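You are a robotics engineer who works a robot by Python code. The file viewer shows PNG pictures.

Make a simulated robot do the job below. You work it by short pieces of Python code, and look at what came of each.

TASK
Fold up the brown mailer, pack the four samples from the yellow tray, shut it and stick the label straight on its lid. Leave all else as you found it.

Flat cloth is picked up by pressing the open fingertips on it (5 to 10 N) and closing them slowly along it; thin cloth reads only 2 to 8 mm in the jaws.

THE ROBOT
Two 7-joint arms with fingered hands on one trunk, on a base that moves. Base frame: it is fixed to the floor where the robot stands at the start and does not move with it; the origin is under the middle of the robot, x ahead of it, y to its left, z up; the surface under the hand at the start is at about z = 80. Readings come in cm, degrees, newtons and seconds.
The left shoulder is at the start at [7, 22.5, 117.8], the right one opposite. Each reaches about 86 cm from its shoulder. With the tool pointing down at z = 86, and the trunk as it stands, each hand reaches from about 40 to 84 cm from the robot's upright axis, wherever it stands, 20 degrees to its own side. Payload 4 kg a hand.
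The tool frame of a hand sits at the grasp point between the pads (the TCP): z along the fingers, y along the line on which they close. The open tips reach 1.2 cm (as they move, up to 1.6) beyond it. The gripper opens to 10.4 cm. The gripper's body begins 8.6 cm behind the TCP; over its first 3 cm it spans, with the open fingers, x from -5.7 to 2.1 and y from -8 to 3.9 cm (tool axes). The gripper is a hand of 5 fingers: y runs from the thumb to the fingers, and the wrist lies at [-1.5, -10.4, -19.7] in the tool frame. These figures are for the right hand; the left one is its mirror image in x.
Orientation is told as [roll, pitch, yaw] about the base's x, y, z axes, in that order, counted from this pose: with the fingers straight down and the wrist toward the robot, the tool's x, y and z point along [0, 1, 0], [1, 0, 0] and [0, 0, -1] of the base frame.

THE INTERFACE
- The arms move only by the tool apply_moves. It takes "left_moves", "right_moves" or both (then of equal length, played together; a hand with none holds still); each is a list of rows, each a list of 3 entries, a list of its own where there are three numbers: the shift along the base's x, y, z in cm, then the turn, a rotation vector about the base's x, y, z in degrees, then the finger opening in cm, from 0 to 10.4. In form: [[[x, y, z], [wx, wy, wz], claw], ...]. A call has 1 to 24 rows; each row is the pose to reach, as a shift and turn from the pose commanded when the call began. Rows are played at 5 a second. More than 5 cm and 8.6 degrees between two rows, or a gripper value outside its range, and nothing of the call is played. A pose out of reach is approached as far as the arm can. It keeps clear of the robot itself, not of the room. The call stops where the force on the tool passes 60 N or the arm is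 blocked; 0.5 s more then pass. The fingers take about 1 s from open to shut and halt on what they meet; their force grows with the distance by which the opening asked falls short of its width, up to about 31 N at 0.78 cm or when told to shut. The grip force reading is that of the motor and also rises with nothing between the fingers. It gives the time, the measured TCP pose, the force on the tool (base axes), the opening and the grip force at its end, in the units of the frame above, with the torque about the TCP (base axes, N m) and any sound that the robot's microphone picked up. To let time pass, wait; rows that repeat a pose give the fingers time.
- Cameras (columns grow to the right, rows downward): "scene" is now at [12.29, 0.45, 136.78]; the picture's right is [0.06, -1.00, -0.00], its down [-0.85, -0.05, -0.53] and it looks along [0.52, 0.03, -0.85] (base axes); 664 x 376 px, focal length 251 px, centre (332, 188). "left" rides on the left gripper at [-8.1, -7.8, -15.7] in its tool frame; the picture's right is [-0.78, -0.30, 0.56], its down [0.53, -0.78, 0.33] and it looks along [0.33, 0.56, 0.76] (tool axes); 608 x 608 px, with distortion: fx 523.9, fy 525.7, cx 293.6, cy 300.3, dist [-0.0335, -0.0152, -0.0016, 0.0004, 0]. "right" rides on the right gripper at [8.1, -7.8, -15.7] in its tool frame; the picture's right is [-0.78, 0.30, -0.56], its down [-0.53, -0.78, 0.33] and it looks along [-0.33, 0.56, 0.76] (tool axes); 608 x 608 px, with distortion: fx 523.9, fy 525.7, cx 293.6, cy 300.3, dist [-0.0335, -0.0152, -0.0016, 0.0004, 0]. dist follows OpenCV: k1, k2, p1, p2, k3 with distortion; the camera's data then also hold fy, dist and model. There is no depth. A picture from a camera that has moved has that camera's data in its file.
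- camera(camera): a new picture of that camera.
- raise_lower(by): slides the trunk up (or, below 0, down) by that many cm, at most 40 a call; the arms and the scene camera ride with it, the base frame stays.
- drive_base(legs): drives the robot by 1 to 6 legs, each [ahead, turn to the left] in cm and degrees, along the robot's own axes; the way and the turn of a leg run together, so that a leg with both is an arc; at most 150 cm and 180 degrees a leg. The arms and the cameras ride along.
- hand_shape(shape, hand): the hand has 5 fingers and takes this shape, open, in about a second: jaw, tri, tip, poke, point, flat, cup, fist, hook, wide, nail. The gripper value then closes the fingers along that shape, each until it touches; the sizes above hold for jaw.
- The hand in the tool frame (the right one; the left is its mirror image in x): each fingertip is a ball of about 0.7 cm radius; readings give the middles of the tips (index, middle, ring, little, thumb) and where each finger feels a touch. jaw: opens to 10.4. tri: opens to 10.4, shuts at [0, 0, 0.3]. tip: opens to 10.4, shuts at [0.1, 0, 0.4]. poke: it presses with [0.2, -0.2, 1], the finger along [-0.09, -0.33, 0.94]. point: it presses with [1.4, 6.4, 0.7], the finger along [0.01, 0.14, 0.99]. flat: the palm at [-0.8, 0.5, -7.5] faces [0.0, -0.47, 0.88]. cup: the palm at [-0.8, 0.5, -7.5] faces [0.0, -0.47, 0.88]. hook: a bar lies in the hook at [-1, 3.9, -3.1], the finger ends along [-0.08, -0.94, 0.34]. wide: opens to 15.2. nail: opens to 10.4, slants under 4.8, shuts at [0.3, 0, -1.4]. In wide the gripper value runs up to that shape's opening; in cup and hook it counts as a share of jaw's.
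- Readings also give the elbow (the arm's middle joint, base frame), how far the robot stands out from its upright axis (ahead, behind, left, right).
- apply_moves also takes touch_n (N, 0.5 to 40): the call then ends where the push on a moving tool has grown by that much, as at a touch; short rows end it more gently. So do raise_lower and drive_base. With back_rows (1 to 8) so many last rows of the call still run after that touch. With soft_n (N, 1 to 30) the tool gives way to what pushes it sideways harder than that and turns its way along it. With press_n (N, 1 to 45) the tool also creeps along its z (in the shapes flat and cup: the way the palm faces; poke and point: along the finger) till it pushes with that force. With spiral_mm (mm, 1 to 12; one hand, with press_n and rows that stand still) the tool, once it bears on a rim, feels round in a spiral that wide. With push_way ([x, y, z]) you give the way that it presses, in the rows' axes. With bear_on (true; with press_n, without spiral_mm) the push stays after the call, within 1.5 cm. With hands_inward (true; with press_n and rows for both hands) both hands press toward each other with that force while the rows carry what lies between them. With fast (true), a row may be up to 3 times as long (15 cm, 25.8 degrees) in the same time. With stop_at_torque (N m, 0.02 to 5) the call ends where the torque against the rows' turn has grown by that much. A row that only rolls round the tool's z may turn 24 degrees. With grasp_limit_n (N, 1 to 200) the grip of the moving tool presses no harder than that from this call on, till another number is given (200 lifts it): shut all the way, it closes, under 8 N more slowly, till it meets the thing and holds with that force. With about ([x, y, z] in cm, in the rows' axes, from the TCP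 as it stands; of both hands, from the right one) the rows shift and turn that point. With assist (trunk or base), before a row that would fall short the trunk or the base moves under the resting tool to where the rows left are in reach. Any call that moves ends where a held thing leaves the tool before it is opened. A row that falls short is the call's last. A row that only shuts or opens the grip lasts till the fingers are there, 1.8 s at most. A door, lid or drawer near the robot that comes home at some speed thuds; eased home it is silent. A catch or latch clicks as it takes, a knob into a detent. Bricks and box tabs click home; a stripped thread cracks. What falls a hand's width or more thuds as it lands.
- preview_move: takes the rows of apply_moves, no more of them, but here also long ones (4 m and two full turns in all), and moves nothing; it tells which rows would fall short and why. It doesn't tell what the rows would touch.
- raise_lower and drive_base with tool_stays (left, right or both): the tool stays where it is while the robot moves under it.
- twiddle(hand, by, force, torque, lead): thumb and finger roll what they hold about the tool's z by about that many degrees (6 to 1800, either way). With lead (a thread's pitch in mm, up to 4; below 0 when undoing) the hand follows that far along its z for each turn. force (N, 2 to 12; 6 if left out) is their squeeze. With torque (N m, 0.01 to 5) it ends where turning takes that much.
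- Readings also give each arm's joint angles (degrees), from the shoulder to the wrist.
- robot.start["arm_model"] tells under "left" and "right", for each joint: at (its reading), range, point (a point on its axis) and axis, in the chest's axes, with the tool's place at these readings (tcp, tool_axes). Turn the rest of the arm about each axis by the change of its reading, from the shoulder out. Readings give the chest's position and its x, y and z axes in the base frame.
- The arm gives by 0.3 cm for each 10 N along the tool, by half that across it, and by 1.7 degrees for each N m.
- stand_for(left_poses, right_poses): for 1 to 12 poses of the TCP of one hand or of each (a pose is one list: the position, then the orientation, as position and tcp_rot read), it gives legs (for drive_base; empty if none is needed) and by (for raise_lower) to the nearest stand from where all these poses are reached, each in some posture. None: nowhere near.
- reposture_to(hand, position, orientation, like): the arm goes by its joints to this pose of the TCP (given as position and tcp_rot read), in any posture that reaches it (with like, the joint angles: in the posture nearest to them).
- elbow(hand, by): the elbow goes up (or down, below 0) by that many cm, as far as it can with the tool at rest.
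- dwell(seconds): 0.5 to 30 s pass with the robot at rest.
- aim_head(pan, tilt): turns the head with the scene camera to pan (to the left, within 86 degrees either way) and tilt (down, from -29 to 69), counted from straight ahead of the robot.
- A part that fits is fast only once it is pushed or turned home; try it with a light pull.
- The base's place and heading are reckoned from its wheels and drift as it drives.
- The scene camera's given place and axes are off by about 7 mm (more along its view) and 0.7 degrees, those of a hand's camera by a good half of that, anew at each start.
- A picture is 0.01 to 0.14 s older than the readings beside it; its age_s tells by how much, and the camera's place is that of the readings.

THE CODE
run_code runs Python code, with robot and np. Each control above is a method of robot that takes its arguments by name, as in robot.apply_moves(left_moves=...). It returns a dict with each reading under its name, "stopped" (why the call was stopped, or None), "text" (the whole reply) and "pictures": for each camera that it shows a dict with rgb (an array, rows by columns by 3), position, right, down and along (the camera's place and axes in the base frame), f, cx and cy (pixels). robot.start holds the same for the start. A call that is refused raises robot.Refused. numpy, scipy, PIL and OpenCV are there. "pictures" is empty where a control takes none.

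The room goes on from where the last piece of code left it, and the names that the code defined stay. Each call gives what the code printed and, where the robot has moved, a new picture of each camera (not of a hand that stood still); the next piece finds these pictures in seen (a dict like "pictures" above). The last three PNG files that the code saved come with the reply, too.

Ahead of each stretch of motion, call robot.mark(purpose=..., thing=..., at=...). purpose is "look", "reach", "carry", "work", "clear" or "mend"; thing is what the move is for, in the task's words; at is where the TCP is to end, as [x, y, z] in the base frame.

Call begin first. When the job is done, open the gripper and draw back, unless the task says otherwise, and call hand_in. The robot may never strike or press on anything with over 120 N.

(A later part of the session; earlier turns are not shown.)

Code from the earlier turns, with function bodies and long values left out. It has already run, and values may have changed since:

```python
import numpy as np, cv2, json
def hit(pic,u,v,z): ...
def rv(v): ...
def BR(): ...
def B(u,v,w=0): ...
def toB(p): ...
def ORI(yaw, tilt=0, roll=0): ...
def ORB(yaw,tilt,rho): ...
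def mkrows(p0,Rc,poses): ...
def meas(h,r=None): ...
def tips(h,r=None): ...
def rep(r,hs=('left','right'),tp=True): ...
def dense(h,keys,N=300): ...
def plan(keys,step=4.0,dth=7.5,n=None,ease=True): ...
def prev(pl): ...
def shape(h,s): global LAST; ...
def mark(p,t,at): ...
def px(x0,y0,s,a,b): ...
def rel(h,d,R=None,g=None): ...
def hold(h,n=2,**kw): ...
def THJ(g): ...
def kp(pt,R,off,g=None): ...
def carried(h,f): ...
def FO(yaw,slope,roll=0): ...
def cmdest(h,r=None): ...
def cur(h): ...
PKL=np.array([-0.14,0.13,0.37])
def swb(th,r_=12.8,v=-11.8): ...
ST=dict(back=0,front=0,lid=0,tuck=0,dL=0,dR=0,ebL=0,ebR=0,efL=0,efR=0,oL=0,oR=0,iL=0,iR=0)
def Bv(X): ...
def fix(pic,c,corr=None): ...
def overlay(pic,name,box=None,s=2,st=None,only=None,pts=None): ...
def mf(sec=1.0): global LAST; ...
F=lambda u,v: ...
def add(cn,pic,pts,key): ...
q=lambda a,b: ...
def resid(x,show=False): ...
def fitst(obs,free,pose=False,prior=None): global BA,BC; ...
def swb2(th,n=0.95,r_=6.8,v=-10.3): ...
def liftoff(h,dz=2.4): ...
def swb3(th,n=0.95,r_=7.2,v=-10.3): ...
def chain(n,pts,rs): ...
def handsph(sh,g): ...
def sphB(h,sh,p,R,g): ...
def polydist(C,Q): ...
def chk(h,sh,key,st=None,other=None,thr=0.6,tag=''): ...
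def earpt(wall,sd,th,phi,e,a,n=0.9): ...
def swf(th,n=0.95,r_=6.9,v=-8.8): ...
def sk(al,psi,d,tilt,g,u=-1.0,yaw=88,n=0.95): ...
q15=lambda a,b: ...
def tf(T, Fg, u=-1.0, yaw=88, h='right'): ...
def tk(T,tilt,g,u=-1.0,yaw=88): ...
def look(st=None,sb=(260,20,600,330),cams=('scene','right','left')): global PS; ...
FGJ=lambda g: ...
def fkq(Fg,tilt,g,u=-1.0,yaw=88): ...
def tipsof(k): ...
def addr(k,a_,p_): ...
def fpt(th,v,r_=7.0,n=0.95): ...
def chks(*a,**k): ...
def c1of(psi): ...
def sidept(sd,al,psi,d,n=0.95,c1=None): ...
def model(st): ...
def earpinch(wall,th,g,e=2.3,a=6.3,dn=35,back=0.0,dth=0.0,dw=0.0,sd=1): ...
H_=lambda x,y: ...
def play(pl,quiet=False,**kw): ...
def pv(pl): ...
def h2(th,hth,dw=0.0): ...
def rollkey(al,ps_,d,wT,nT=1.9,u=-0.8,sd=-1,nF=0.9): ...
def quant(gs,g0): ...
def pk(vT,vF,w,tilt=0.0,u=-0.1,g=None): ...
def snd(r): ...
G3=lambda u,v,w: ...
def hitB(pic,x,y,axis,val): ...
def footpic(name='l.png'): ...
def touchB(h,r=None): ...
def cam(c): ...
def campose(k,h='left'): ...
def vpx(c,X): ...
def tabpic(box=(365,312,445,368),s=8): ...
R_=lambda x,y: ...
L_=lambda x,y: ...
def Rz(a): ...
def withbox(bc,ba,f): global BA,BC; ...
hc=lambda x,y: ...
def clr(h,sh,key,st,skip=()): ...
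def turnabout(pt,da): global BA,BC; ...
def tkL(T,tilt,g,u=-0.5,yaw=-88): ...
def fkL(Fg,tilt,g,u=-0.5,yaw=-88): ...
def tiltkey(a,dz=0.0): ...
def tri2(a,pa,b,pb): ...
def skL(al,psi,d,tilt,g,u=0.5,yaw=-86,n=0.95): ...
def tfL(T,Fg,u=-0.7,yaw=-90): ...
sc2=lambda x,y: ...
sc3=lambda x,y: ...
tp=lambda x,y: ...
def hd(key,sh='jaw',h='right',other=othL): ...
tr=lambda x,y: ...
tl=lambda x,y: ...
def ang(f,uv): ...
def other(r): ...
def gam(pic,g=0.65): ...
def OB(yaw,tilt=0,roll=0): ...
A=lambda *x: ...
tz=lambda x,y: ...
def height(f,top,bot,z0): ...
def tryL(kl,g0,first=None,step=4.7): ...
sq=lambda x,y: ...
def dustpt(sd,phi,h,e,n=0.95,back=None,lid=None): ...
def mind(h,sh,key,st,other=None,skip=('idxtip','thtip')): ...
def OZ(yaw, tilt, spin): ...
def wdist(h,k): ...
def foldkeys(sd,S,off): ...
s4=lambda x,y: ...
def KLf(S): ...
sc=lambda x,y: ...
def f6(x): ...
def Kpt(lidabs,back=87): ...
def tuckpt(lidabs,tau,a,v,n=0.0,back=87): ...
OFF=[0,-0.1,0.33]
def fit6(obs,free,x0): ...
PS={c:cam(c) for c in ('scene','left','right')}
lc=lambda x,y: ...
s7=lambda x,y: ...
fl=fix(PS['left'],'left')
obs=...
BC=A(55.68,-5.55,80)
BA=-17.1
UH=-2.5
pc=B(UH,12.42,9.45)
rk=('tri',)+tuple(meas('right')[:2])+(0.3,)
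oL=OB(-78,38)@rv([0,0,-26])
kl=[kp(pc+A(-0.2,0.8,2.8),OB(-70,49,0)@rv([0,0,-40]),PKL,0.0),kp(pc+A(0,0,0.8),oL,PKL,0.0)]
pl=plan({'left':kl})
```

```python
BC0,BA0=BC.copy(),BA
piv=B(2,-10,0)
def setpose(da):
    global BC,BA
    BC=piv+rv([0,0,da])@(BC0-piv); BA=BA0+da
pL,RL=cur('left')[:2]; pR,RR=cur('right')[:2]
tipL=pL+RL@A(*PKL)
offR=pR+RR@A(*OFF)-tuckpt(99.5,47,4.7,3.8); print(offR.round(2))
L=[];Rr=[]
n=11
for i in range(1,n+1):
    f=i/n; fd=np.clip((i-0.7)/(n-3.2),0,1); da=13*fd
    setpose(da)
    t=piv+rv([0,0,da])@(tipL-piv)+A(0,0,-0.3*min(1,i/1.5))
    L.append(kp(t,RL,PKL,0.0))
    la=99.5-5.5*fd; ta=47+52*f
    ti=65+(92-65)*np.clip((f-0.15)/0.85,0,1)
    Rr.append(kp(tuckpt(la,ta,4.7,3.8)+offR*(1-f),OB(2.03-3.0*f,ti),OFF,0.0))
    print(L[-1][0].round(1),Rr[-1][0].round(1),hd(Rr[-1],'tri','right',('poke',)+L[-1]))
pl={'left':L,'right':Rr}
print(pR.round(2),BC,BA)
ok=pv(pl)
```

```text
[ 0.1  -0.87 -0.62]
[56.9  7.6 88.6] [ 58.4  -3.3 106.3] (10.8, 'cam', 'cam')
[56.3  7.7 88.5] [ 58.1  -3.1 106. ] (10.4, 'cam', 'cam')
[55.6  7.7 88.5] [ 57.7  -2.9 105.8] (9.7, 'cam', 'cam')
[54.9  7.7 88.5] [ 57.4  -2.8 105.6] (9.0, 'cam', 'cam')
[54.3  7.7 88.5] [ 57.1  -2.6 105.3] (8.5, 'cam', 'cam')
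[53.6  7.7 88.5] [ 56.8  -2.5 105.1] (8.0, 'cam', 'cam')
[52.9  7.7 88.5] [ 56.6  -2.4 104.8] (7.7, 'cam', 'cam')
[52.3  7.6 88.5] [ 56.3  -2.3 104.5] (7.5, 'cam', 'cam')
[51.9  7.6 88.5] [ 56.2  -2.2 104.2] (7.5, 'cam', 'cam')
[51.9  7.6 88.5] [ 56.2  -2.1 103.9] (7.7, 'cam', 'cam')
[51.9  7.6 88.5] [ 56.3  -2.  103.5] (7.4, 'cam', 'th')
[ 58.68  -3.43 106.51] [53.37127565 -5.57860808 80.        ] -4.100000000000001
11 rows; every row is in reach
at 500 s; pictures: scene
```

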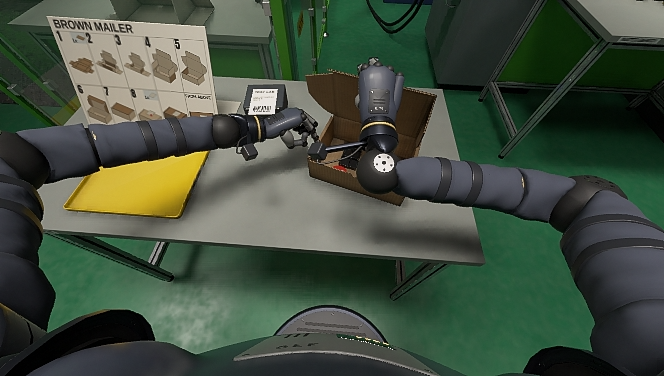

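```python
mark('work','tuck flap of the mailer lid',Rr[-1][0])
r=play(pl,quiet=True); other(r)
print([l for l in r['text'].split('\n') if ('ft_' in l or 'touch' in l or 'tips' in l or 'joint' in l or 'elbow' in l)])
ST.update(lid=7,tuck=99)
look()
```

```text
OTHER: []
['left_position: [51.94, 7.62, 88.59]', 'left_tcp_rot: [-19.0, -33.5, -46.1]', 'left_ft_force: [1.4, 0.1, 0.1]', 'left_ft_torque: [0.0, -0.03, 0.01]', 'left_gripper_width: 0.01', 'left_gripper_force: 0.1', 'left_shape: poke', 'left_fingertips: [[-0.29, -0.41, 0.16], [0.82, -0.36, -4.74], [2.51, -0.73, -5.5], [3.68, -0.96, -6.18], [-0.66, -0.41, -4.15]]', 'left_touch: [[-0.65, -0.79, -0.12], -, -, -, -]', 'left_joint angles: [65.3, 54.1, -96.5, 102.1, 8.3, 9.7, 74.3]', 'left_elbow: [25.84, 47.9, 110.41]', 'right_ft_force: [-1.8, -1.9, 6.4]', 'right_ft_torque: [-0.21, -0.04, -0.02]', 'right_fingertips: [[0.7, 0.62, 0.32], [-0.8, 0.52, 0.36], [-2.49, -0.36, -6.5], [-3.71, -0.47, -7.06], [0.62, -0.62, 0.2]]', 'right_touch: [[0.65, 0.18, 0.29], [-0.74, 0.2, 0.36], -, -, [0.62, -0.06, 0.14]]', 'right_joint angles: [54.4, 21.5, -97.4, 99.4, -76.2, -94.5, 103.3]', 'right_elbow: [32.41, -32.73, 100.64]', "left joints allow a turn about the tool's z of: [290.0, -170.0]", "right joints allow a turn about the tool's z of: [110.0, -200.0]"]
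at 502 s; pictures: scene, right, left, s.png, r.png, l.png
```

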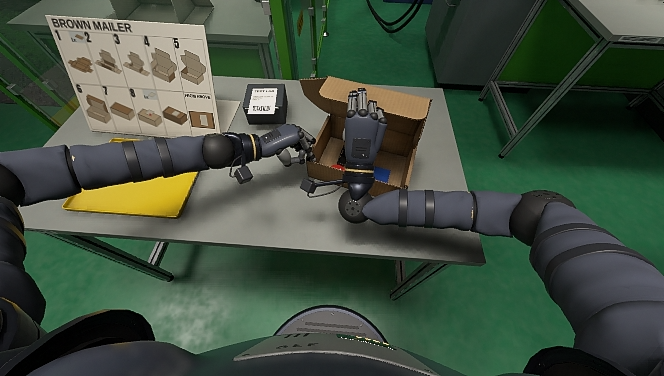

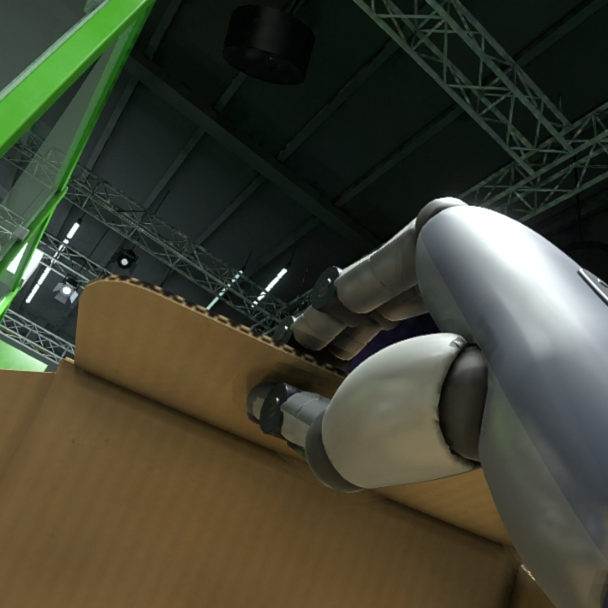

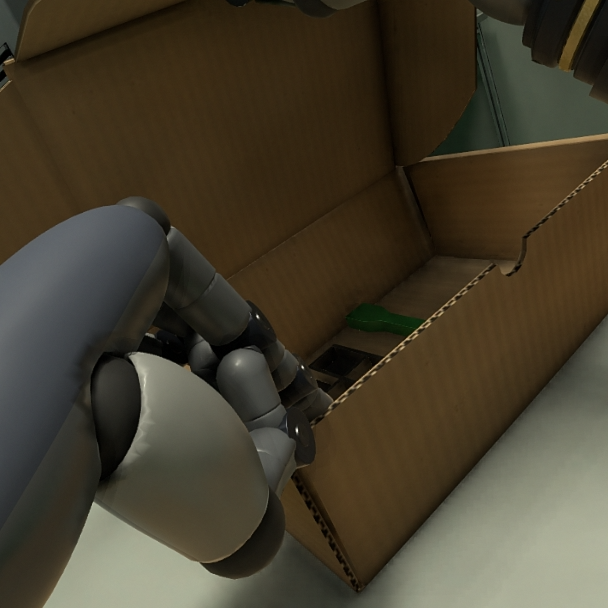

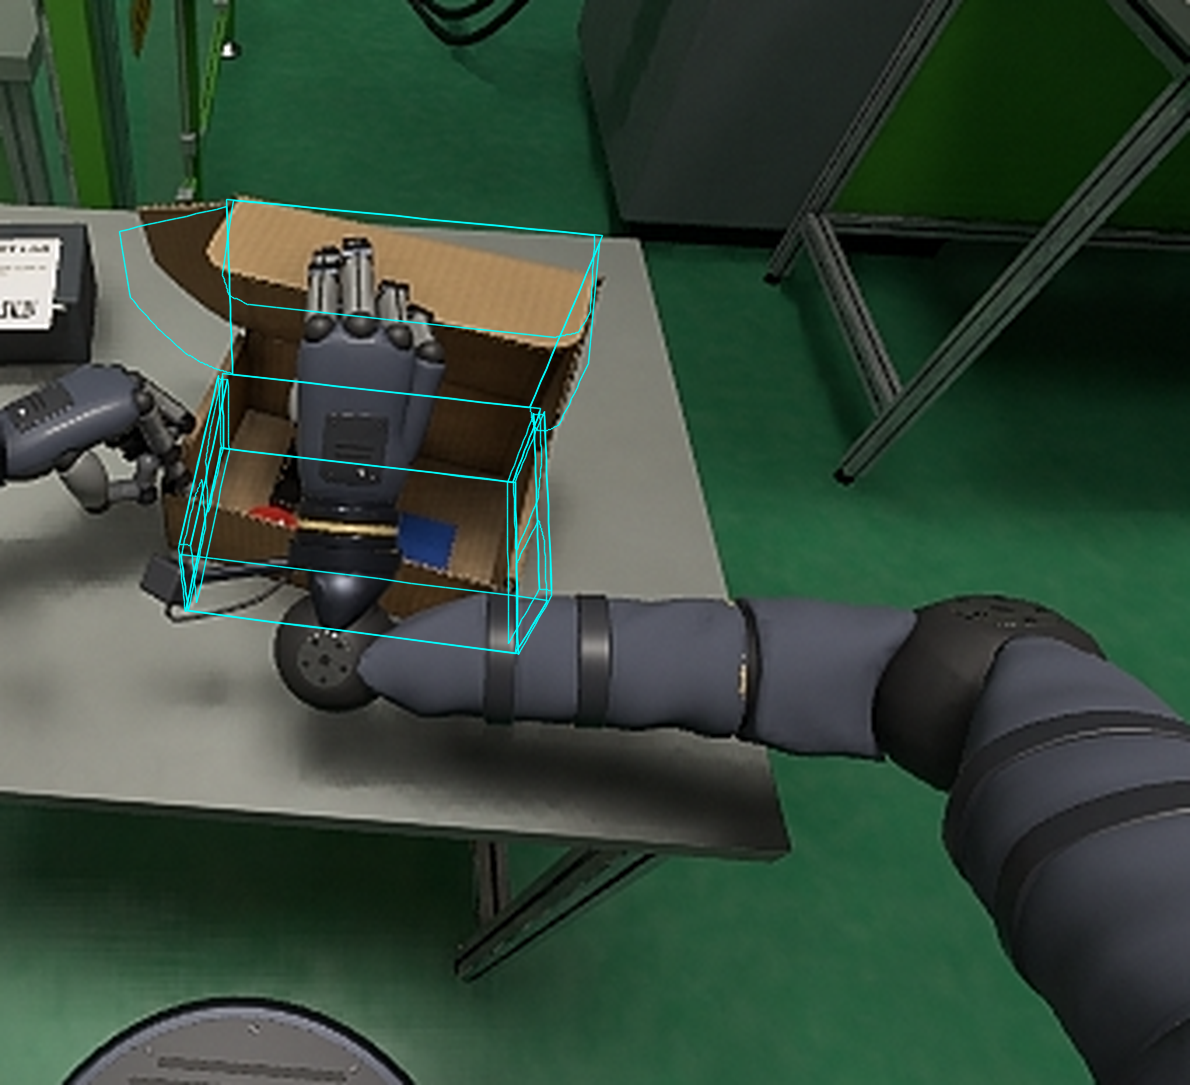

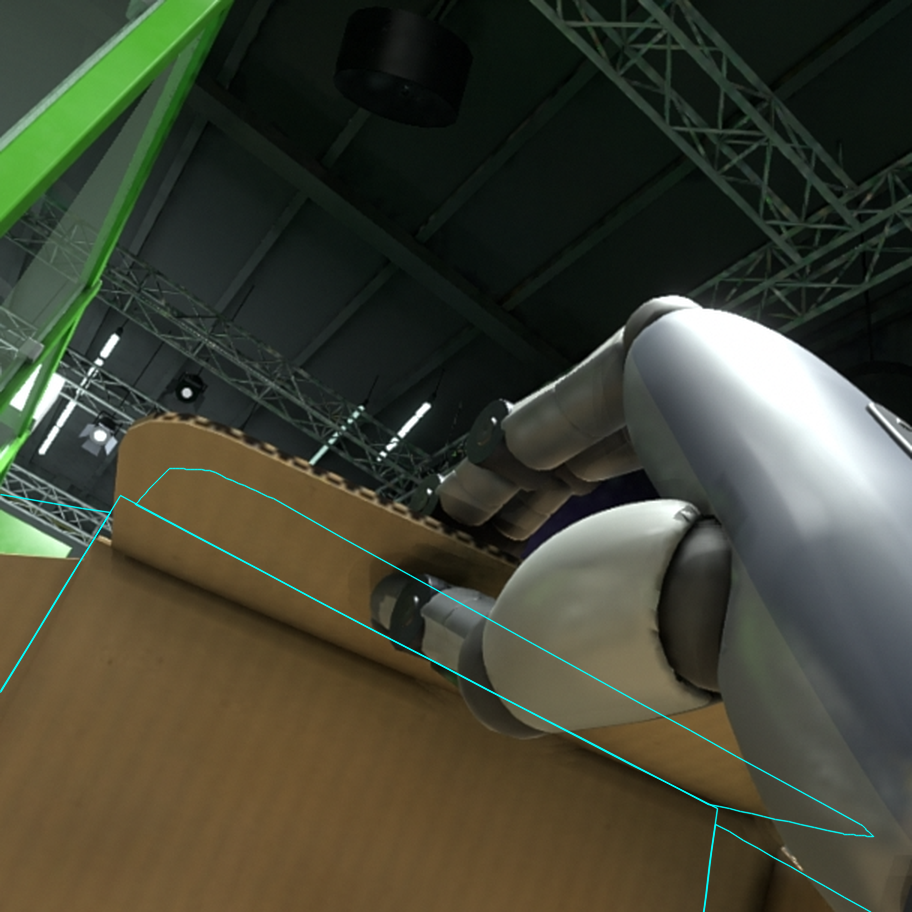

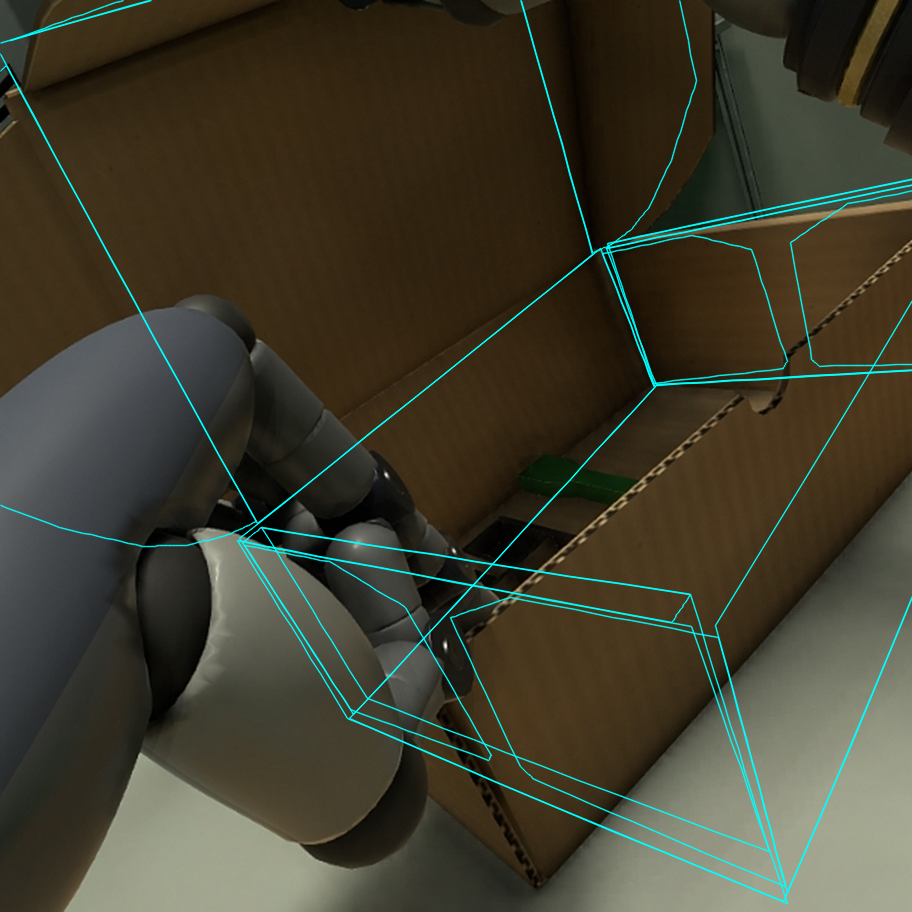

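```python
obs=[('scene',A(-8.4,12.7,0),sc(168,548)),('scene',A(8.4,12.6,8.7),sc(242,330)),('scene',A(8.05,11.9,0.3),sc(245,411)),('scene',('dL',6),sc(139,208)),('scene',('lid',2),sc(603,280)),('scene',A(-8.6,-12.6,8.7),sc(510,585)),('scene',A(8.05,-11.9,0.3),sc(510,487)),
('left',('lid',1),hc(10,93)),('left',A(-8.4,12.7,0),hc(540,887)),('left',A(8.05,-11.9,0.3),hc(652,384)),('left',('lid',3),hc(594,250)),('left',A(-8.7,0,8.6),hc(768,378)),
('right',('lid',1),hc(100,538)),('right',('tuck',3),hc(165,413)),('right',('lid',2),hc(786,850))]
x=fit6(obs,['lid','tuck','back'],[56,-6,80,0,0,-13,20,75,87])
r=mf(0.5); print(r['right_ft_torque'])
```

```text
[ 56.3  -5.   79.9  -0.1   0.1 -15.7  21.8  65.8  86.5] 9.3 2.17
[51.7  9.7 79.9] [67.9  5.1 79.8] [ 60.9 -19.7  79.9] [ 44.7 -15.2  79.9] 
['left_mean force: [0.62, 0.07, 0.45]', 'left_touch: [[-0.63, -0.91, -0.15], -, -, -, -]', 'right_mean force: [-2.58, -1.49, 6.33]', 'right_touch: [[0.72, 0.2, 0.41], [-0.93, 0.22, 0.32], -, -, [0.46, -0.07, 0.17]]']
[-0.24, -0.05, 0.0]
at 503 s; pictures: scene
```

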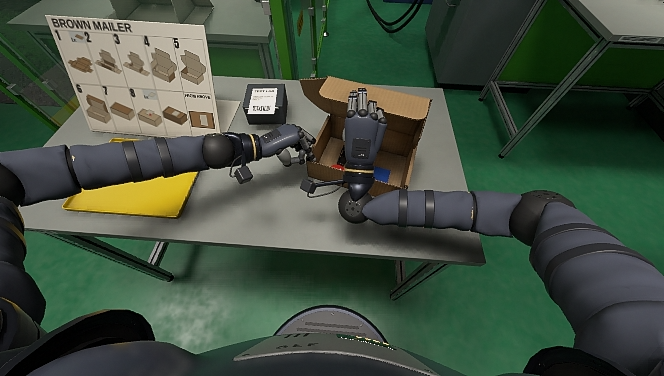

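```python
BC=A(56.3,-5.0,80); BA=-15.7; ST.update(lid=21.3,tuck=66,back=87)
BC0,BA0=BC.copy(),BA; piv=B(2,-11,0)
pL,RL=cur('left')[:2]; pR,RR=cur('right')[:2]
TL=A(-0.29,-0.3,0.18)
tipL=pL+RL@TL; print(toB(tipL),toB(tips('left')[0]))
offR=pR+RR@A(*OFF)-tuckpt(108.3,66,4.7,3.8); print(offR.round(2),toB(pR+RR@A(*OFF)))
L=[];Rr=[]
t1=tipL+BR()@A(0.25,-0.3,-0.8); t2=tipL+BR()@A(0.1,-0.6,-1.6)
for t in (t1,t2):
    L.append(kp(t,RL,TL,0.0)); Rr.append((pR,RR,0.0)); print(mind('left','poke',L[-1],{},skip=()))
n=8
for i in range(1,n+1):
    f=i/n; da=13.5*f
    setpose(da)
    t=piv+rv([0,0,da])@(t2-piv)+BR()@A(-0.5*min(1,i/2),0,0)
    L.append(kp(t,rv([0,0,da*0.6])@RL,TL,0.0))
    la=108.3-9.3*f; ta=66+30*f
    Rr.append(kp(tuckpt(la,ta,4.7,3.8)+offR*(1-0.6*f),OB(-1,92+4*f),OFF,0.0))
    print(L[-1][0].round(1),Rr[-1][0].round(1),hd(Rr[-1],'tri','right',('poke',)+L[-1]),mind('right','tri',Rr[-1],{'lid':la-87,'tuck':ta},skip=('idxtip','thtip','midtip','th','idx','mid')),round(wdist('left',L[-1]),1))
pl={'left':L,'right':Rr}
print(pR.round(2),BC,BA)
ok=pv(pl)
```

```text
[-7.97166961 10.74642934  8.31098571] [-8.03291039 10.83812656  8.32628424]
[ 0.26 -0.93 -0.76] [-0.49330214  2.97504886 23.43243326]
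(0.37, 'sL/mid')
(-0.49, 'oL/mid')
[50.9  6.9 86.9] [ 56.1  -2.  103.5] (6.2, 'cam', 'th') (-0.56, 'tuck/ring') 42.9
[50.   6.8 86.9] [ 55.9  -1.9 103.4] (5.4, 'cam', 'th') (-0.43, 'tuck/ring') 41.9
[49.3  6.7 86.9] [ 55.8  -1.9 103.3] (4.6, 'cam', 'th') (-0.42, 'tuck/ring') 41.0
[48.7  6.5 86.9] [ 55.7  -1.9 103.2] (3.9, 'cam', 'th') (-0.31, 'tuck/ring') 40.2
[48.   6.3 86.9] [ 55.5  -1.8 103.2] (3.2, 'cam', 'th') (-0.15, 'tuck/ring') 39.3
[47.4  6.  86.9] [ 55.4  -1.8 103.1] (2.4, 'cam', 'th') (0.03, 'tuck/ring') 38.5
[46.7  5.8 86.9] [ 55.3  -1.8 103. ] (1.7, 'cam', 'th') (0.16, 'tuck/ring') 37.7
[46.1  5.5 86.9] [ 55.2  -1.7 102.9] (0.9, 'cam', 'th') (0.24, 'tuck/ring') 37.0
[ 56.3   -2.   103.52] [53.67251865 -5.0621424  80.        ] -2.1999999999999993
10 rows; every row is in reach
at 503 s; pictures: scene
```

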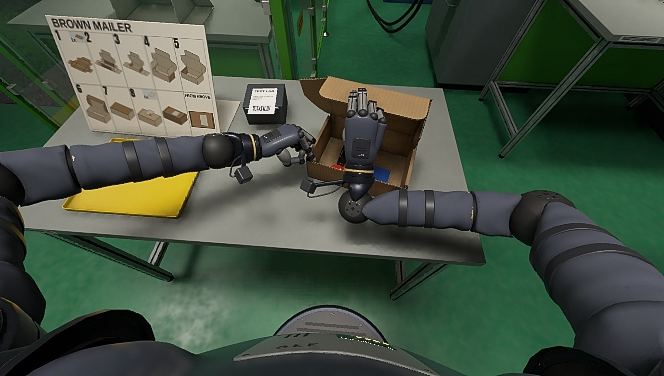

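```python
BC,BA=BC0.copy(),BA0
L=[];Rr=[]
t1=tipL+BR()@A(0.15,-0.25,-0.55); t2=tipL+BR()@A(0.05,-0.45,-1.05)
for t in (t1,t2):
    L.append(kp(t,RL,TL,0.0)); Rr.append((pR,RR,0.0)); print(mind('left','poke',L[-1],{},skip=()))
n=7
for i in range(1,n+1):
    f=i/n; da=10.5*f
    setpose(da)
    t=piv+rv([0,0,da])@(t2-piv)+BR()@A(-0.4*min(1,i/2),0,0)
    L.append(kp(t,RL,TL,0.0))
    la=108.3-11.3*f; ta=66+30*f
    Rr.append(kp(tuckpt(la,ta,4.7,3.8)+offR*(1-0.5*f),OB(-1-1*f,92+1*f),OFF,0.0))
    print(L[-1][0].round(1),Rr[-1][0].round(1),hd(Rr[-1],'tri','right',('poke',)+L[-1]),mind('left','poke',L[-1],{'lid':la-87,'tuck':ta},skip=('idxtip','idx')))
pl={'left':L,'right':Rr}
print(BC,BA)
ok=pv(pl)
if ok and hd(Rr[-1],'tri','right',('poke',)+L[-1])[0]>2.0:
    mark('work','tuck flap of the mailer lid',Rr[-1][0])
    r=play(pl,quiet=True); other(r)
    print([l for l in r['text'].split('\n') if ('_ft_' in l or 'touch' in l or 'tips' in l or 'joint an' in l)])
    ST.update(lid=10,tuck=96)
    look()
```

```text
(0.5, 'sL/idx')
(0.08, 'sL/mid')
[51.   7.1 87.5] [ 56.3  -2.  103.5] (6.4, 'cam', 'th') (0.08, 'sL/mid')
[50.2  7.  87.5] [ 56.3  -2.  103.4] (5.6, 'cam', 'th') (0.08, 'oL/mid')
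[49.6  6.8 87.5] [ 56.3  -2.  103.4] (5.0, 'cam', 'th') (0.08, 'oL/mid')
[49.   6.7 87.5] [ 56.3  -2.  103.3] (4.3, 'cam', 'th') (0.07, 'oL/mid')
[48.5  6.5 87.5] [ 56.4  -2.  103.2] (3.7, 'cam', 'th') (0.07, 'sL/mid')
[47.9  6.3 87.5] [ 56.5  -1.9 103.2] (3.0, 'cam', 'th') (0.07, 'sL/mid')
[47.3  6.1 87.5] [ 56.5  -1.9 103.1] (2.3, 'cam', 'th') (0.06, 'oL/mid')
[54.25396817 -4.99481656 80.        ] -5.199999999999999
9 rows; every row is in reach
OTHER: []
['left_ft_force: [3.2, 0.3, 0.4]', 'left_ft_torque: [-0.04, 0.01, 0.0]', 'left_fingertips: [[-0.13, 0.13, 0.33], [0.82, -0.36, -4.74], [2.51, -0.73, -5.5], [3.68, -0.96, -6.18], [-0.57, -0.34, -4.12]]', 'left_touch: [[-0.63, -0.07, 0.0], -, -, -, -]', 'left_joint angles: [55.7, 56.4, -89.8, 110.2, 7.7, 3.4, 69.1]', 'right_ft_force: [-2.6, -2.4, 6.2]', 'right_ft_torque: [-0.18, -0.1, 0.05]', 'right_fingertips: [[0.76, 0.63, 0.41], [-0.89, 0.62, 0.31], [-2.49, -0.36, -6.5], [-3.71, -0.47, -7.06], [0.56, -0.58, 0.14]]', 'right_touch: [[0.82, 0.25, 0.39], [-0.85, 0.2, 0.38], -, -, [0.51, -0.17, 0.12]]', 'right_joint angles: [53.9, 20.4, -97.4, 96.8, -77.7, -95.1, 104.2]']
at 505 s; pictures: scene, right, left, s.png, r.png, l.png
```

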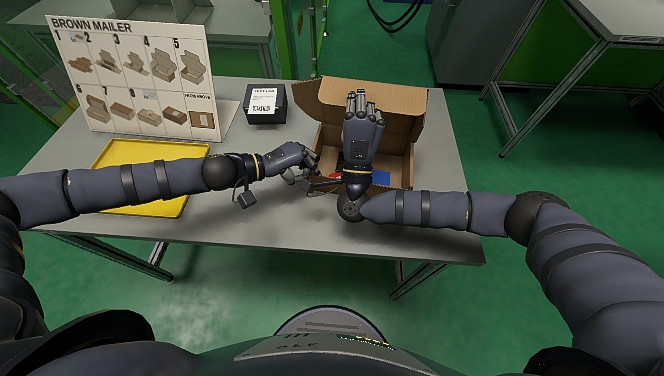

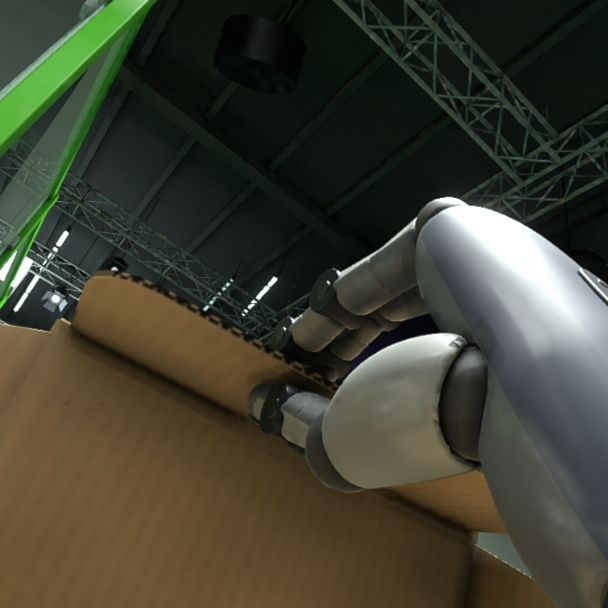

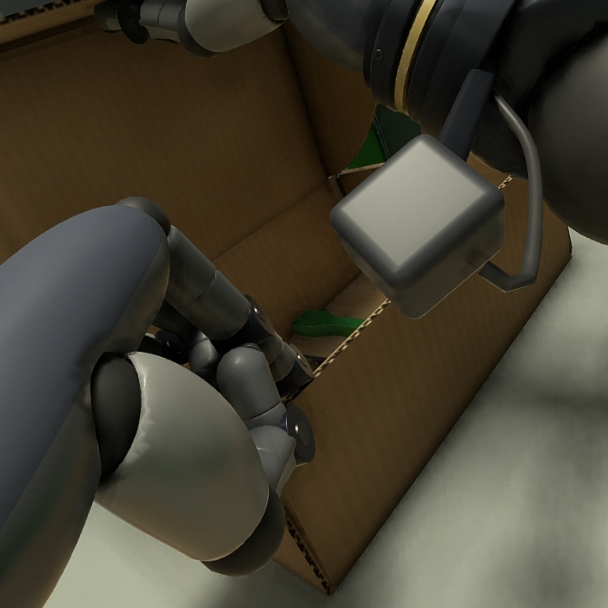

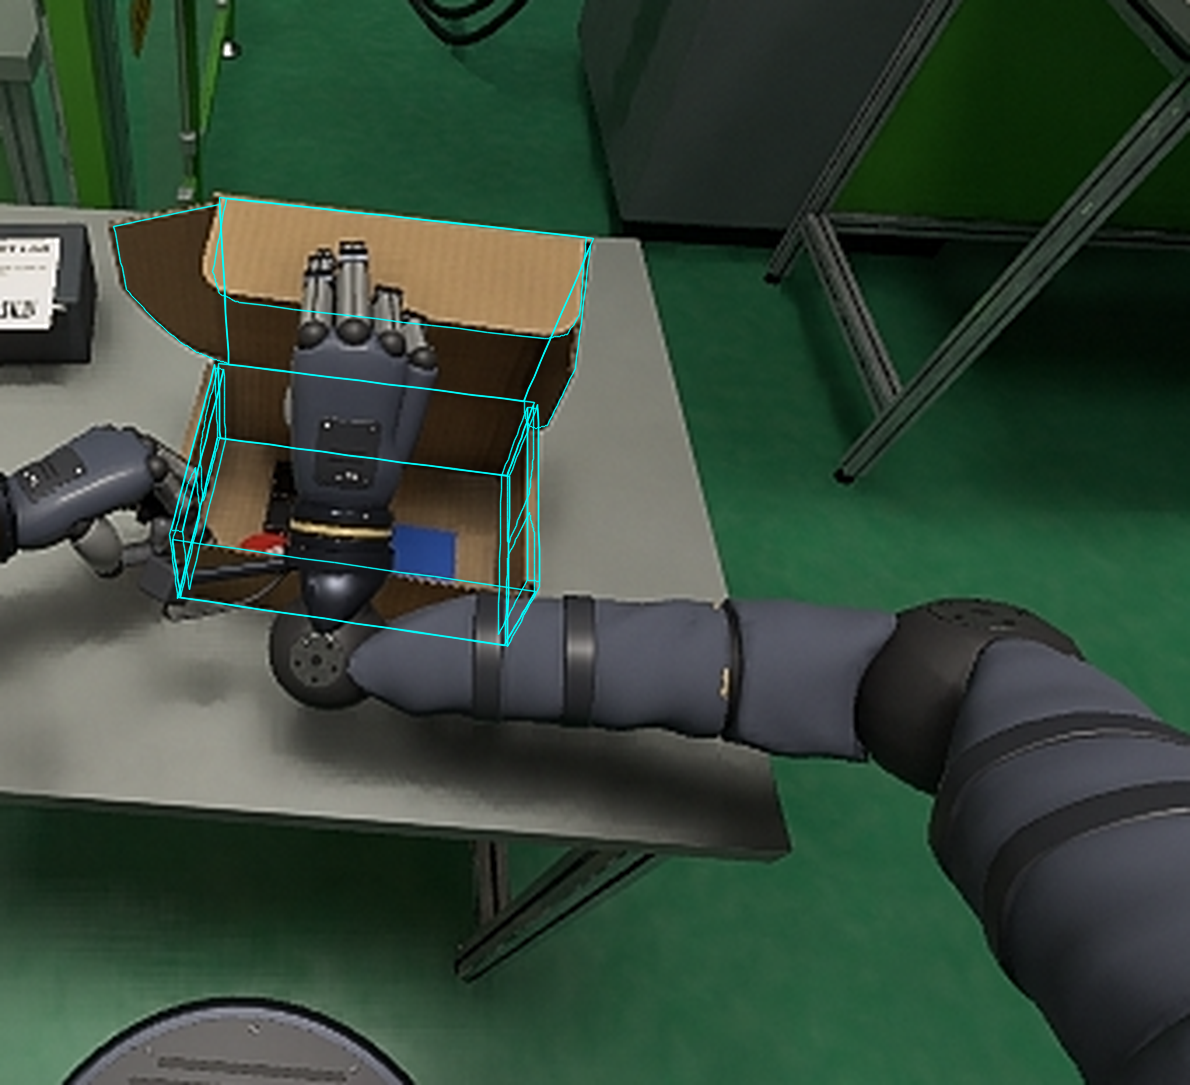

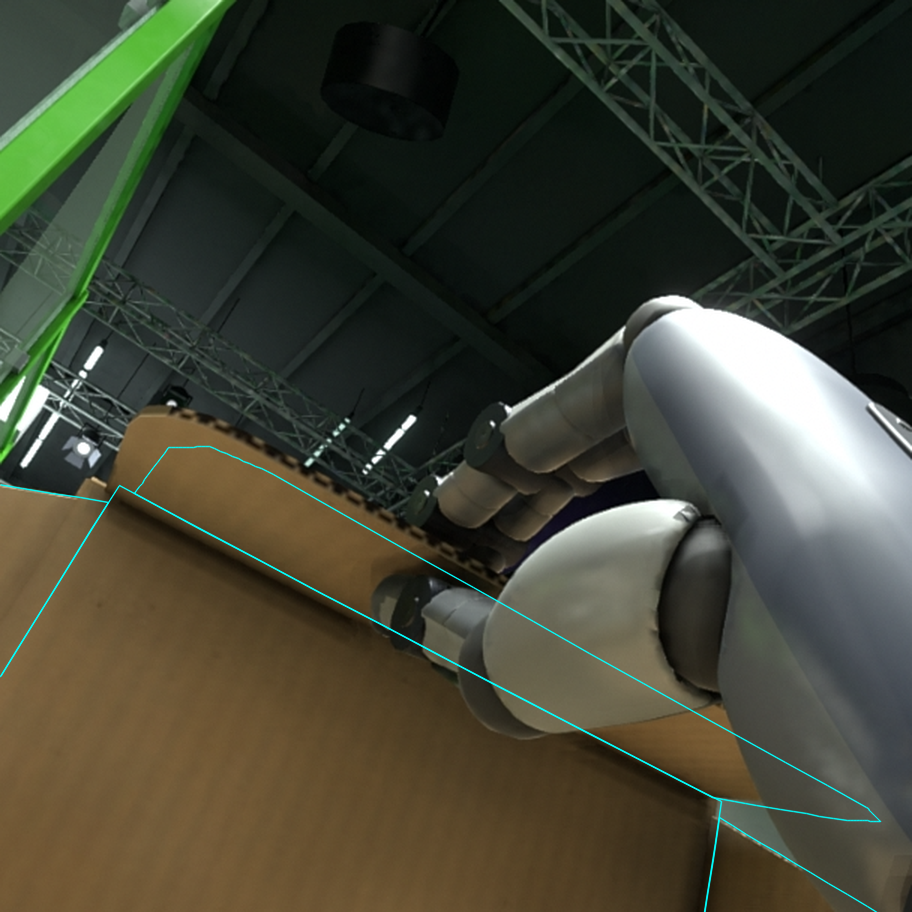

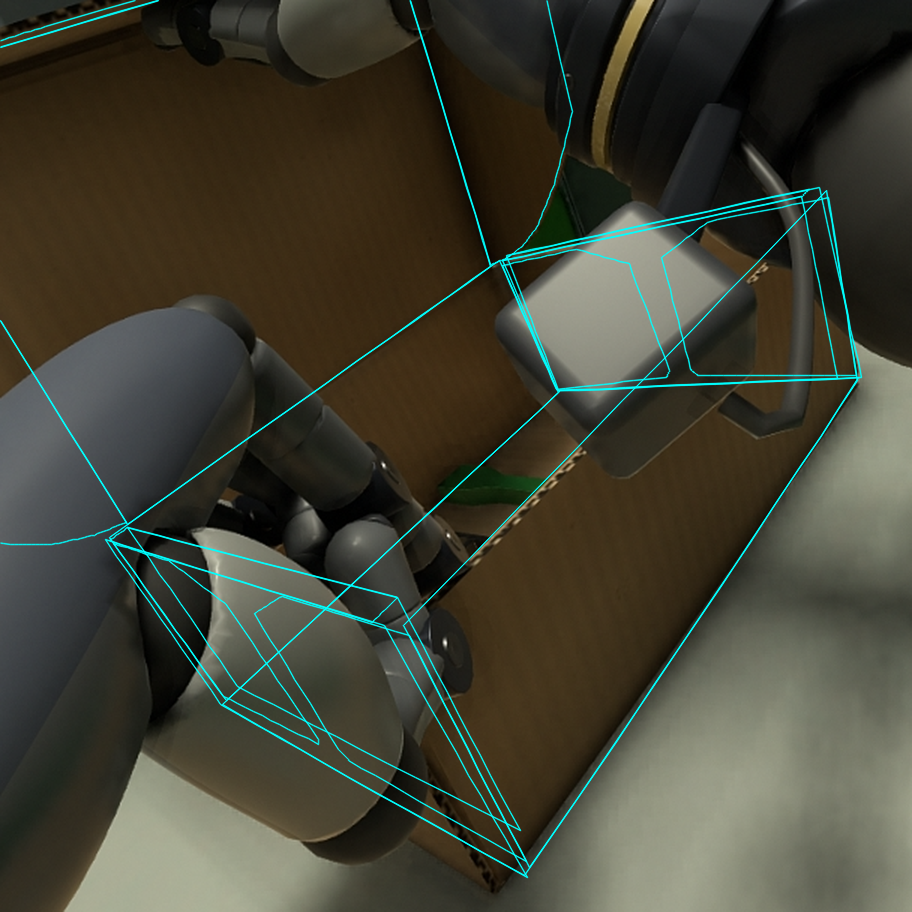

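```python
obs=[('scene',PS['scene'],A(8.4,12.6,8.7),sc(213,364)),('scene',PS['scene'],('dL',6),sc(113,226)),('scene',PS['scene'],('lid',2),sc(591,239)),('scene',PS['scene'],('lid',1),sc(217,196)),('scene',PS['scene'],A(-8.6,-12.6,8.7),sc(534,594)),('scene',PS['scene'],A(8.05,-11.9,0.3),sc(503,476)),
('left',PS['left'],A(-8.4,12.7,0),hc(498,891)),('left',PS['left'],A(-8.4,-12.7,0),hc(858,380)),('left',PS['left'],('lid',3),hc(492,265)),
('right',PS['right'],('lid',1),hc(95,482)),('right',PS['right'],('tuck',3),hc(165,408)),('right',PS['right'],('lid',2),hc(714,803))]
fitst(obs,['lid','tuck'],pose=True)
pR,RR=cur('right')[:2]; la0=87+ST['lid']
print(toB(pR+RR@A(*OFF)),toB(tips('right')[[0,1,4]]),toB(tuckpt(la0,ST['tuck'],4.7,3.5)))
```

```text
{'lid': np.float64(10.9), 'tuck': np.float64(84.0)} [54.55 -4.79 80.  ] -6.28 res 23.8 4.93
[ 1.99726643  3.15028928 22.97426651] [[ 1.69842383  4.11637558 24.08717565]
 [ 1.74865321  2.46421312 24.06629008]
 [ 1.52554214  3.90320647 22.86174885]] [ 1.79734871  3.5        24.22135322]
at 505 s; pictures: none, as the robot has not moved
```

```python
kr=[kp(tuckpt(97,78,4.8,3.4),ORI(3,80),OFF,0.0),kp(tuckpt(96.5,62,4.9,3.6),ORI(1,64),OFF,0.0),kp(tuckpt(96,50,5.0,3.7),ORI(0,52),OFF,0.0)]
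pl=plan({'right':kr},step=1.3,dth=7,ease=False)
rows=pl['right']
rows+= [kp(tuckpt(96,47,5.1,3.7),ORI(0,49),OFF,1.6),kp(tuckpt(96,46,5.3,3.7),ORI(0,47),OFF,3.2),kp(tuckpt(96,46,6.5,3.6),ORI(0,44),OFF,3.2),kp(tuckpt(96,46,8.5,3.3),ORI(0,40),OFF,3.2),kp(tuckpt(96,48,10.8,2.8),ORI(0,35),OFF,3.2)]
pl={'right':rows}
lk=('poke',)+tuple(cur('left')[:2])+(0.0,)
print([(round(wdist('right',k)),hd(k,'tri','right',lk)[0]) for k in rows])
if pv(pl):
    mark('clear','tuck flap of the mailer lid',rows[-1][0])
    r=play(pl,quiet=True); other(r)
    print(r['stopped'],[l for l in r['text'].split('\n') if ('_ft_' in l or 'touch' in l or 'tips' in l or 'joint an' in l)])
    ST.update(lid=9,tuck=45)
    look()
```

```text
[(43, 3.3), (41, 4.6), (39, 6.2), (38, 7.6), (37, 9.5), (37, 11.9), (37, 13.0), (37, 13.7), (36, 14.9), (35, 15.4), (34, 15.9)]
11 rows; every row is in reach
OTHER: []
None ['left_ft_force: [-0.4, 1.2, -1.2]', 'left_ft_torque: [0.01, 0.0, 0.0]', 'left_fingertips: [[-0.39, 0.0, 0.29], [0.82, -0.36, -4.74], [2.51, -0.73, -5.5], [3.68, -0.96, -6.18], [-0.57, -0.34, -4.12]]', 'left_joint angles: [55.4, 56.4, -89.8, 110.4, 7.7, 3.4, 69.0]', 'right_ft_force: [0.6, 0.1, -0.2]', 'right_ft_torque: [0.04, -0.02, -0.03]', 'right_fingertips: [[0.89, 2.32, 0.36], [-0.8, 2.32, 0.31], [-2.37, -0.65, -5.43], [-3.56, -0.84, -6.3], [0.15, -2.44, 0.23]]', 'right_joint angles: [62.5, 11.1, -61.4, 123.0, -6.3, -113.8, 62.0]']
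at 508 s; pictures: scene, right, s.png, r.png, l.png
```

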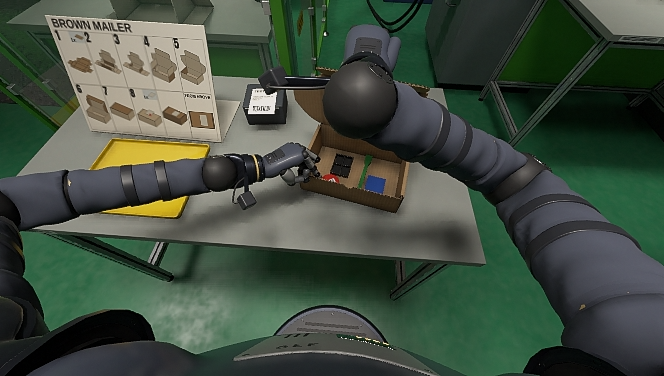

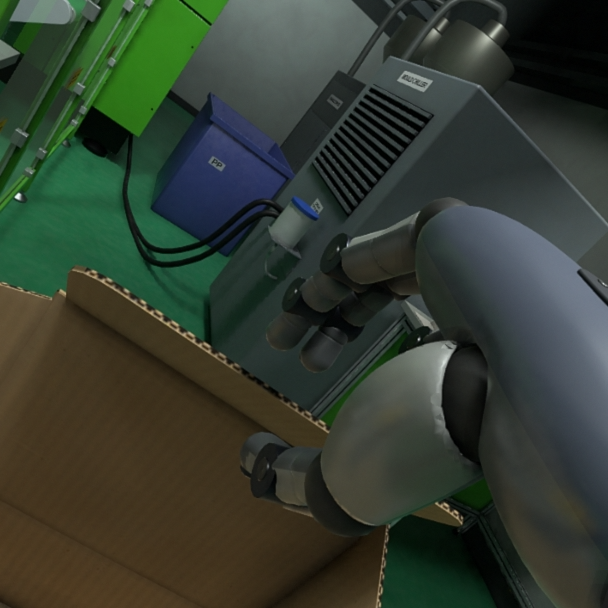

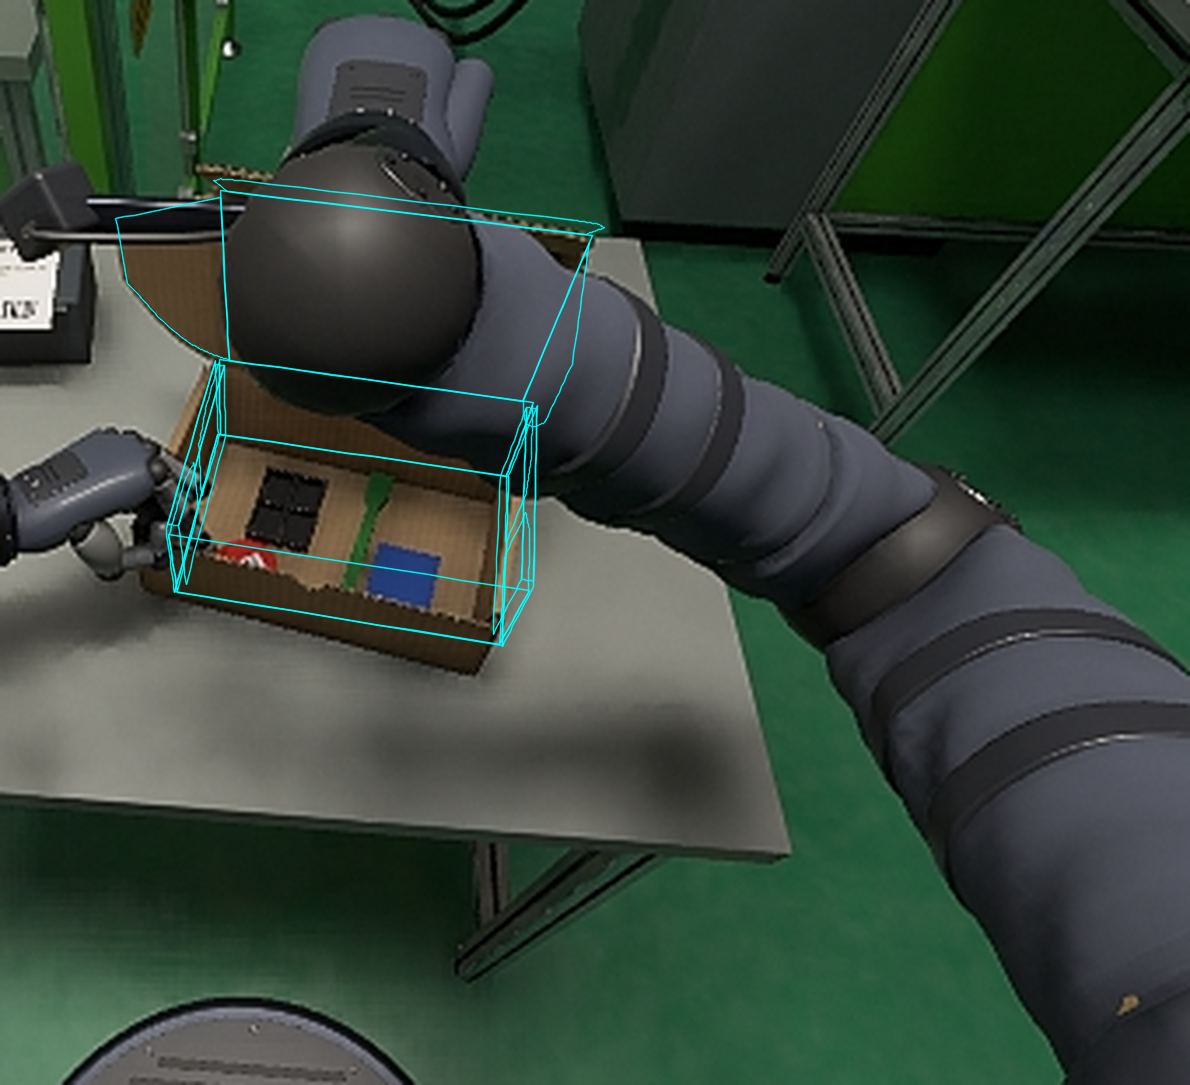

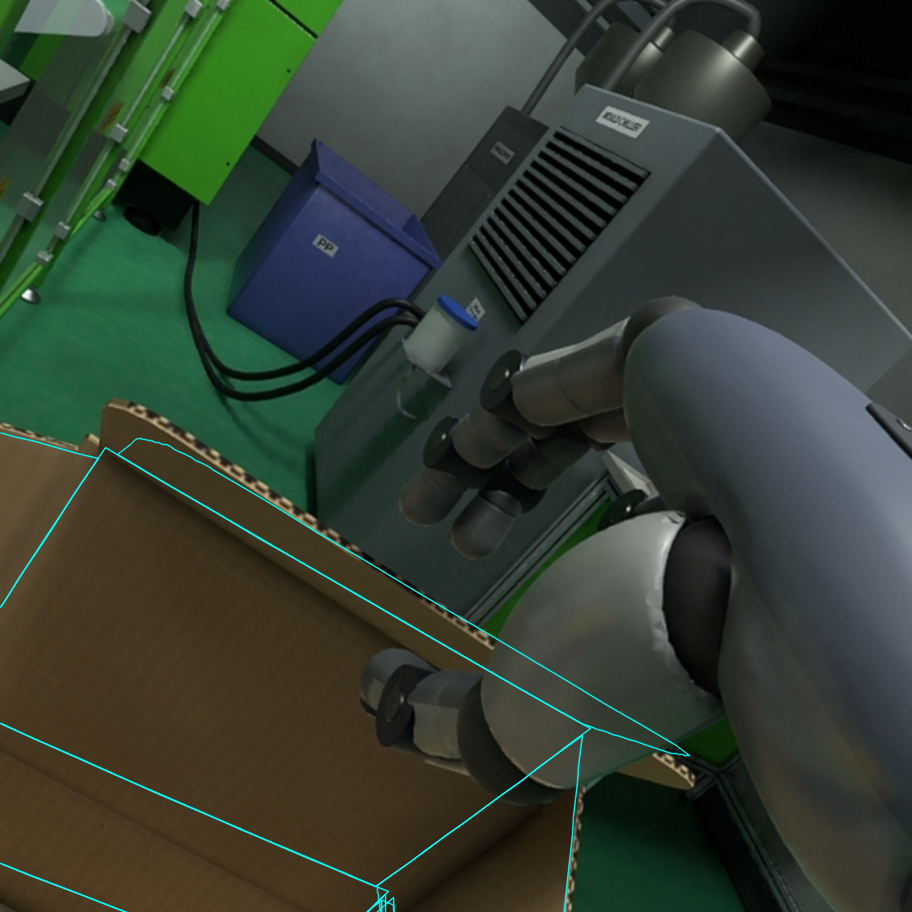

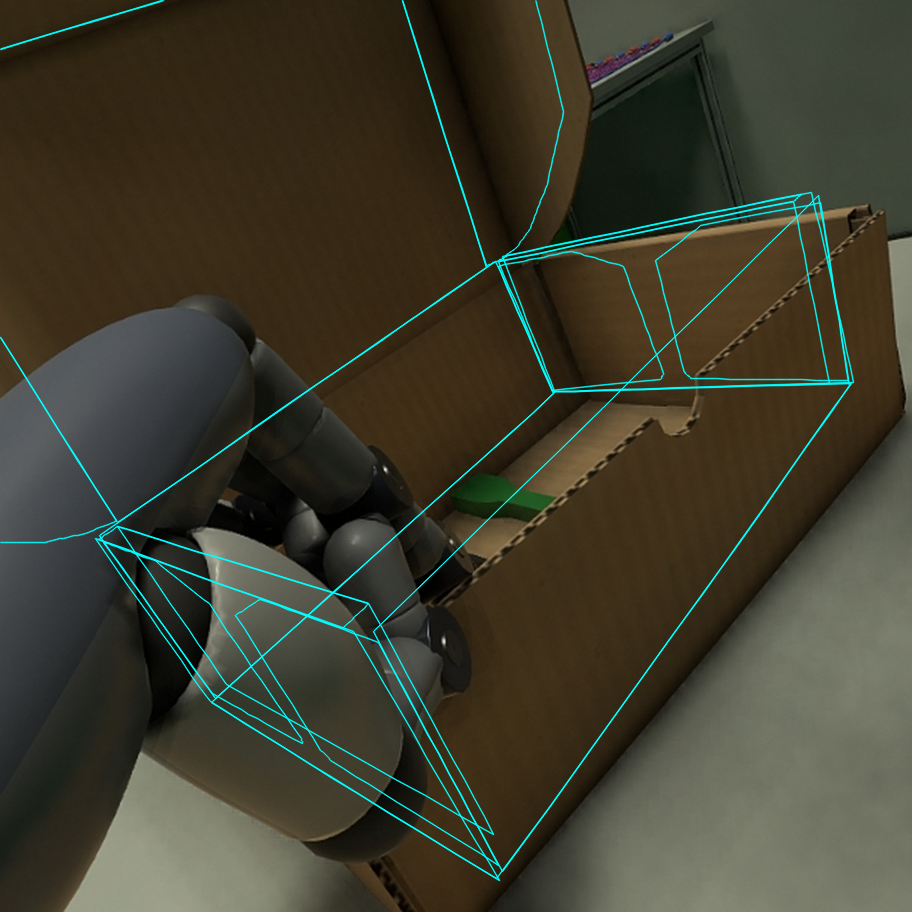

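```python
obs=[('scene',PS['scene'],A(8.4,12.6,8.7),sc(208,366)),('scene',PS['scene'],A(8.05,11.9,0.3),sc(214,440)),('scene',PS['scene'],A(-8.4,-12.7,0),sc(474,675)),('scene',PS['scene'],A(-8.4,12.7,0),sc(141,590)),('scene',PS['scene'],A(-8.6,-12.6,8.7),sc(503,628)),('scene',PS['scene'],A(8.05,-11.9,0.3),sc(494,497)),
('left',PS['left'],A(-8.4,-12.7,0),hc(906,412)),('left',PS['left'],A(-8.65,-12.6,8.6),hc(884,213)),('left',PS['left'],('lid',3),hc(527,263)),('left',PS['left'],A(-8.7,0,8.6),hc(676,400)),('left',PS['left'],('dR',5),hc(593,100)),
('right',PS['right'],('lid',1),hc(88,440)),('right',PS['right'],('tuck',3),hc(128,402)),('right',PS['right'],('tuck',4),hc(690,778))]
fitst(obs,['lid','tuck','dR'],pose=True)
look()
print(toB(tips('left')[0]))
```

```text
{'lid': np.float64(8.1), 'tuck': np.float64(42.4), 'dR': np.float64(93.7)} [52.98 -3.28 80.  ] -12.35 res 12.2 3.25
[-7.86269856  7.52541193  7.27751239]
at 508 s; pictures: s.png, r.png, l.png
```

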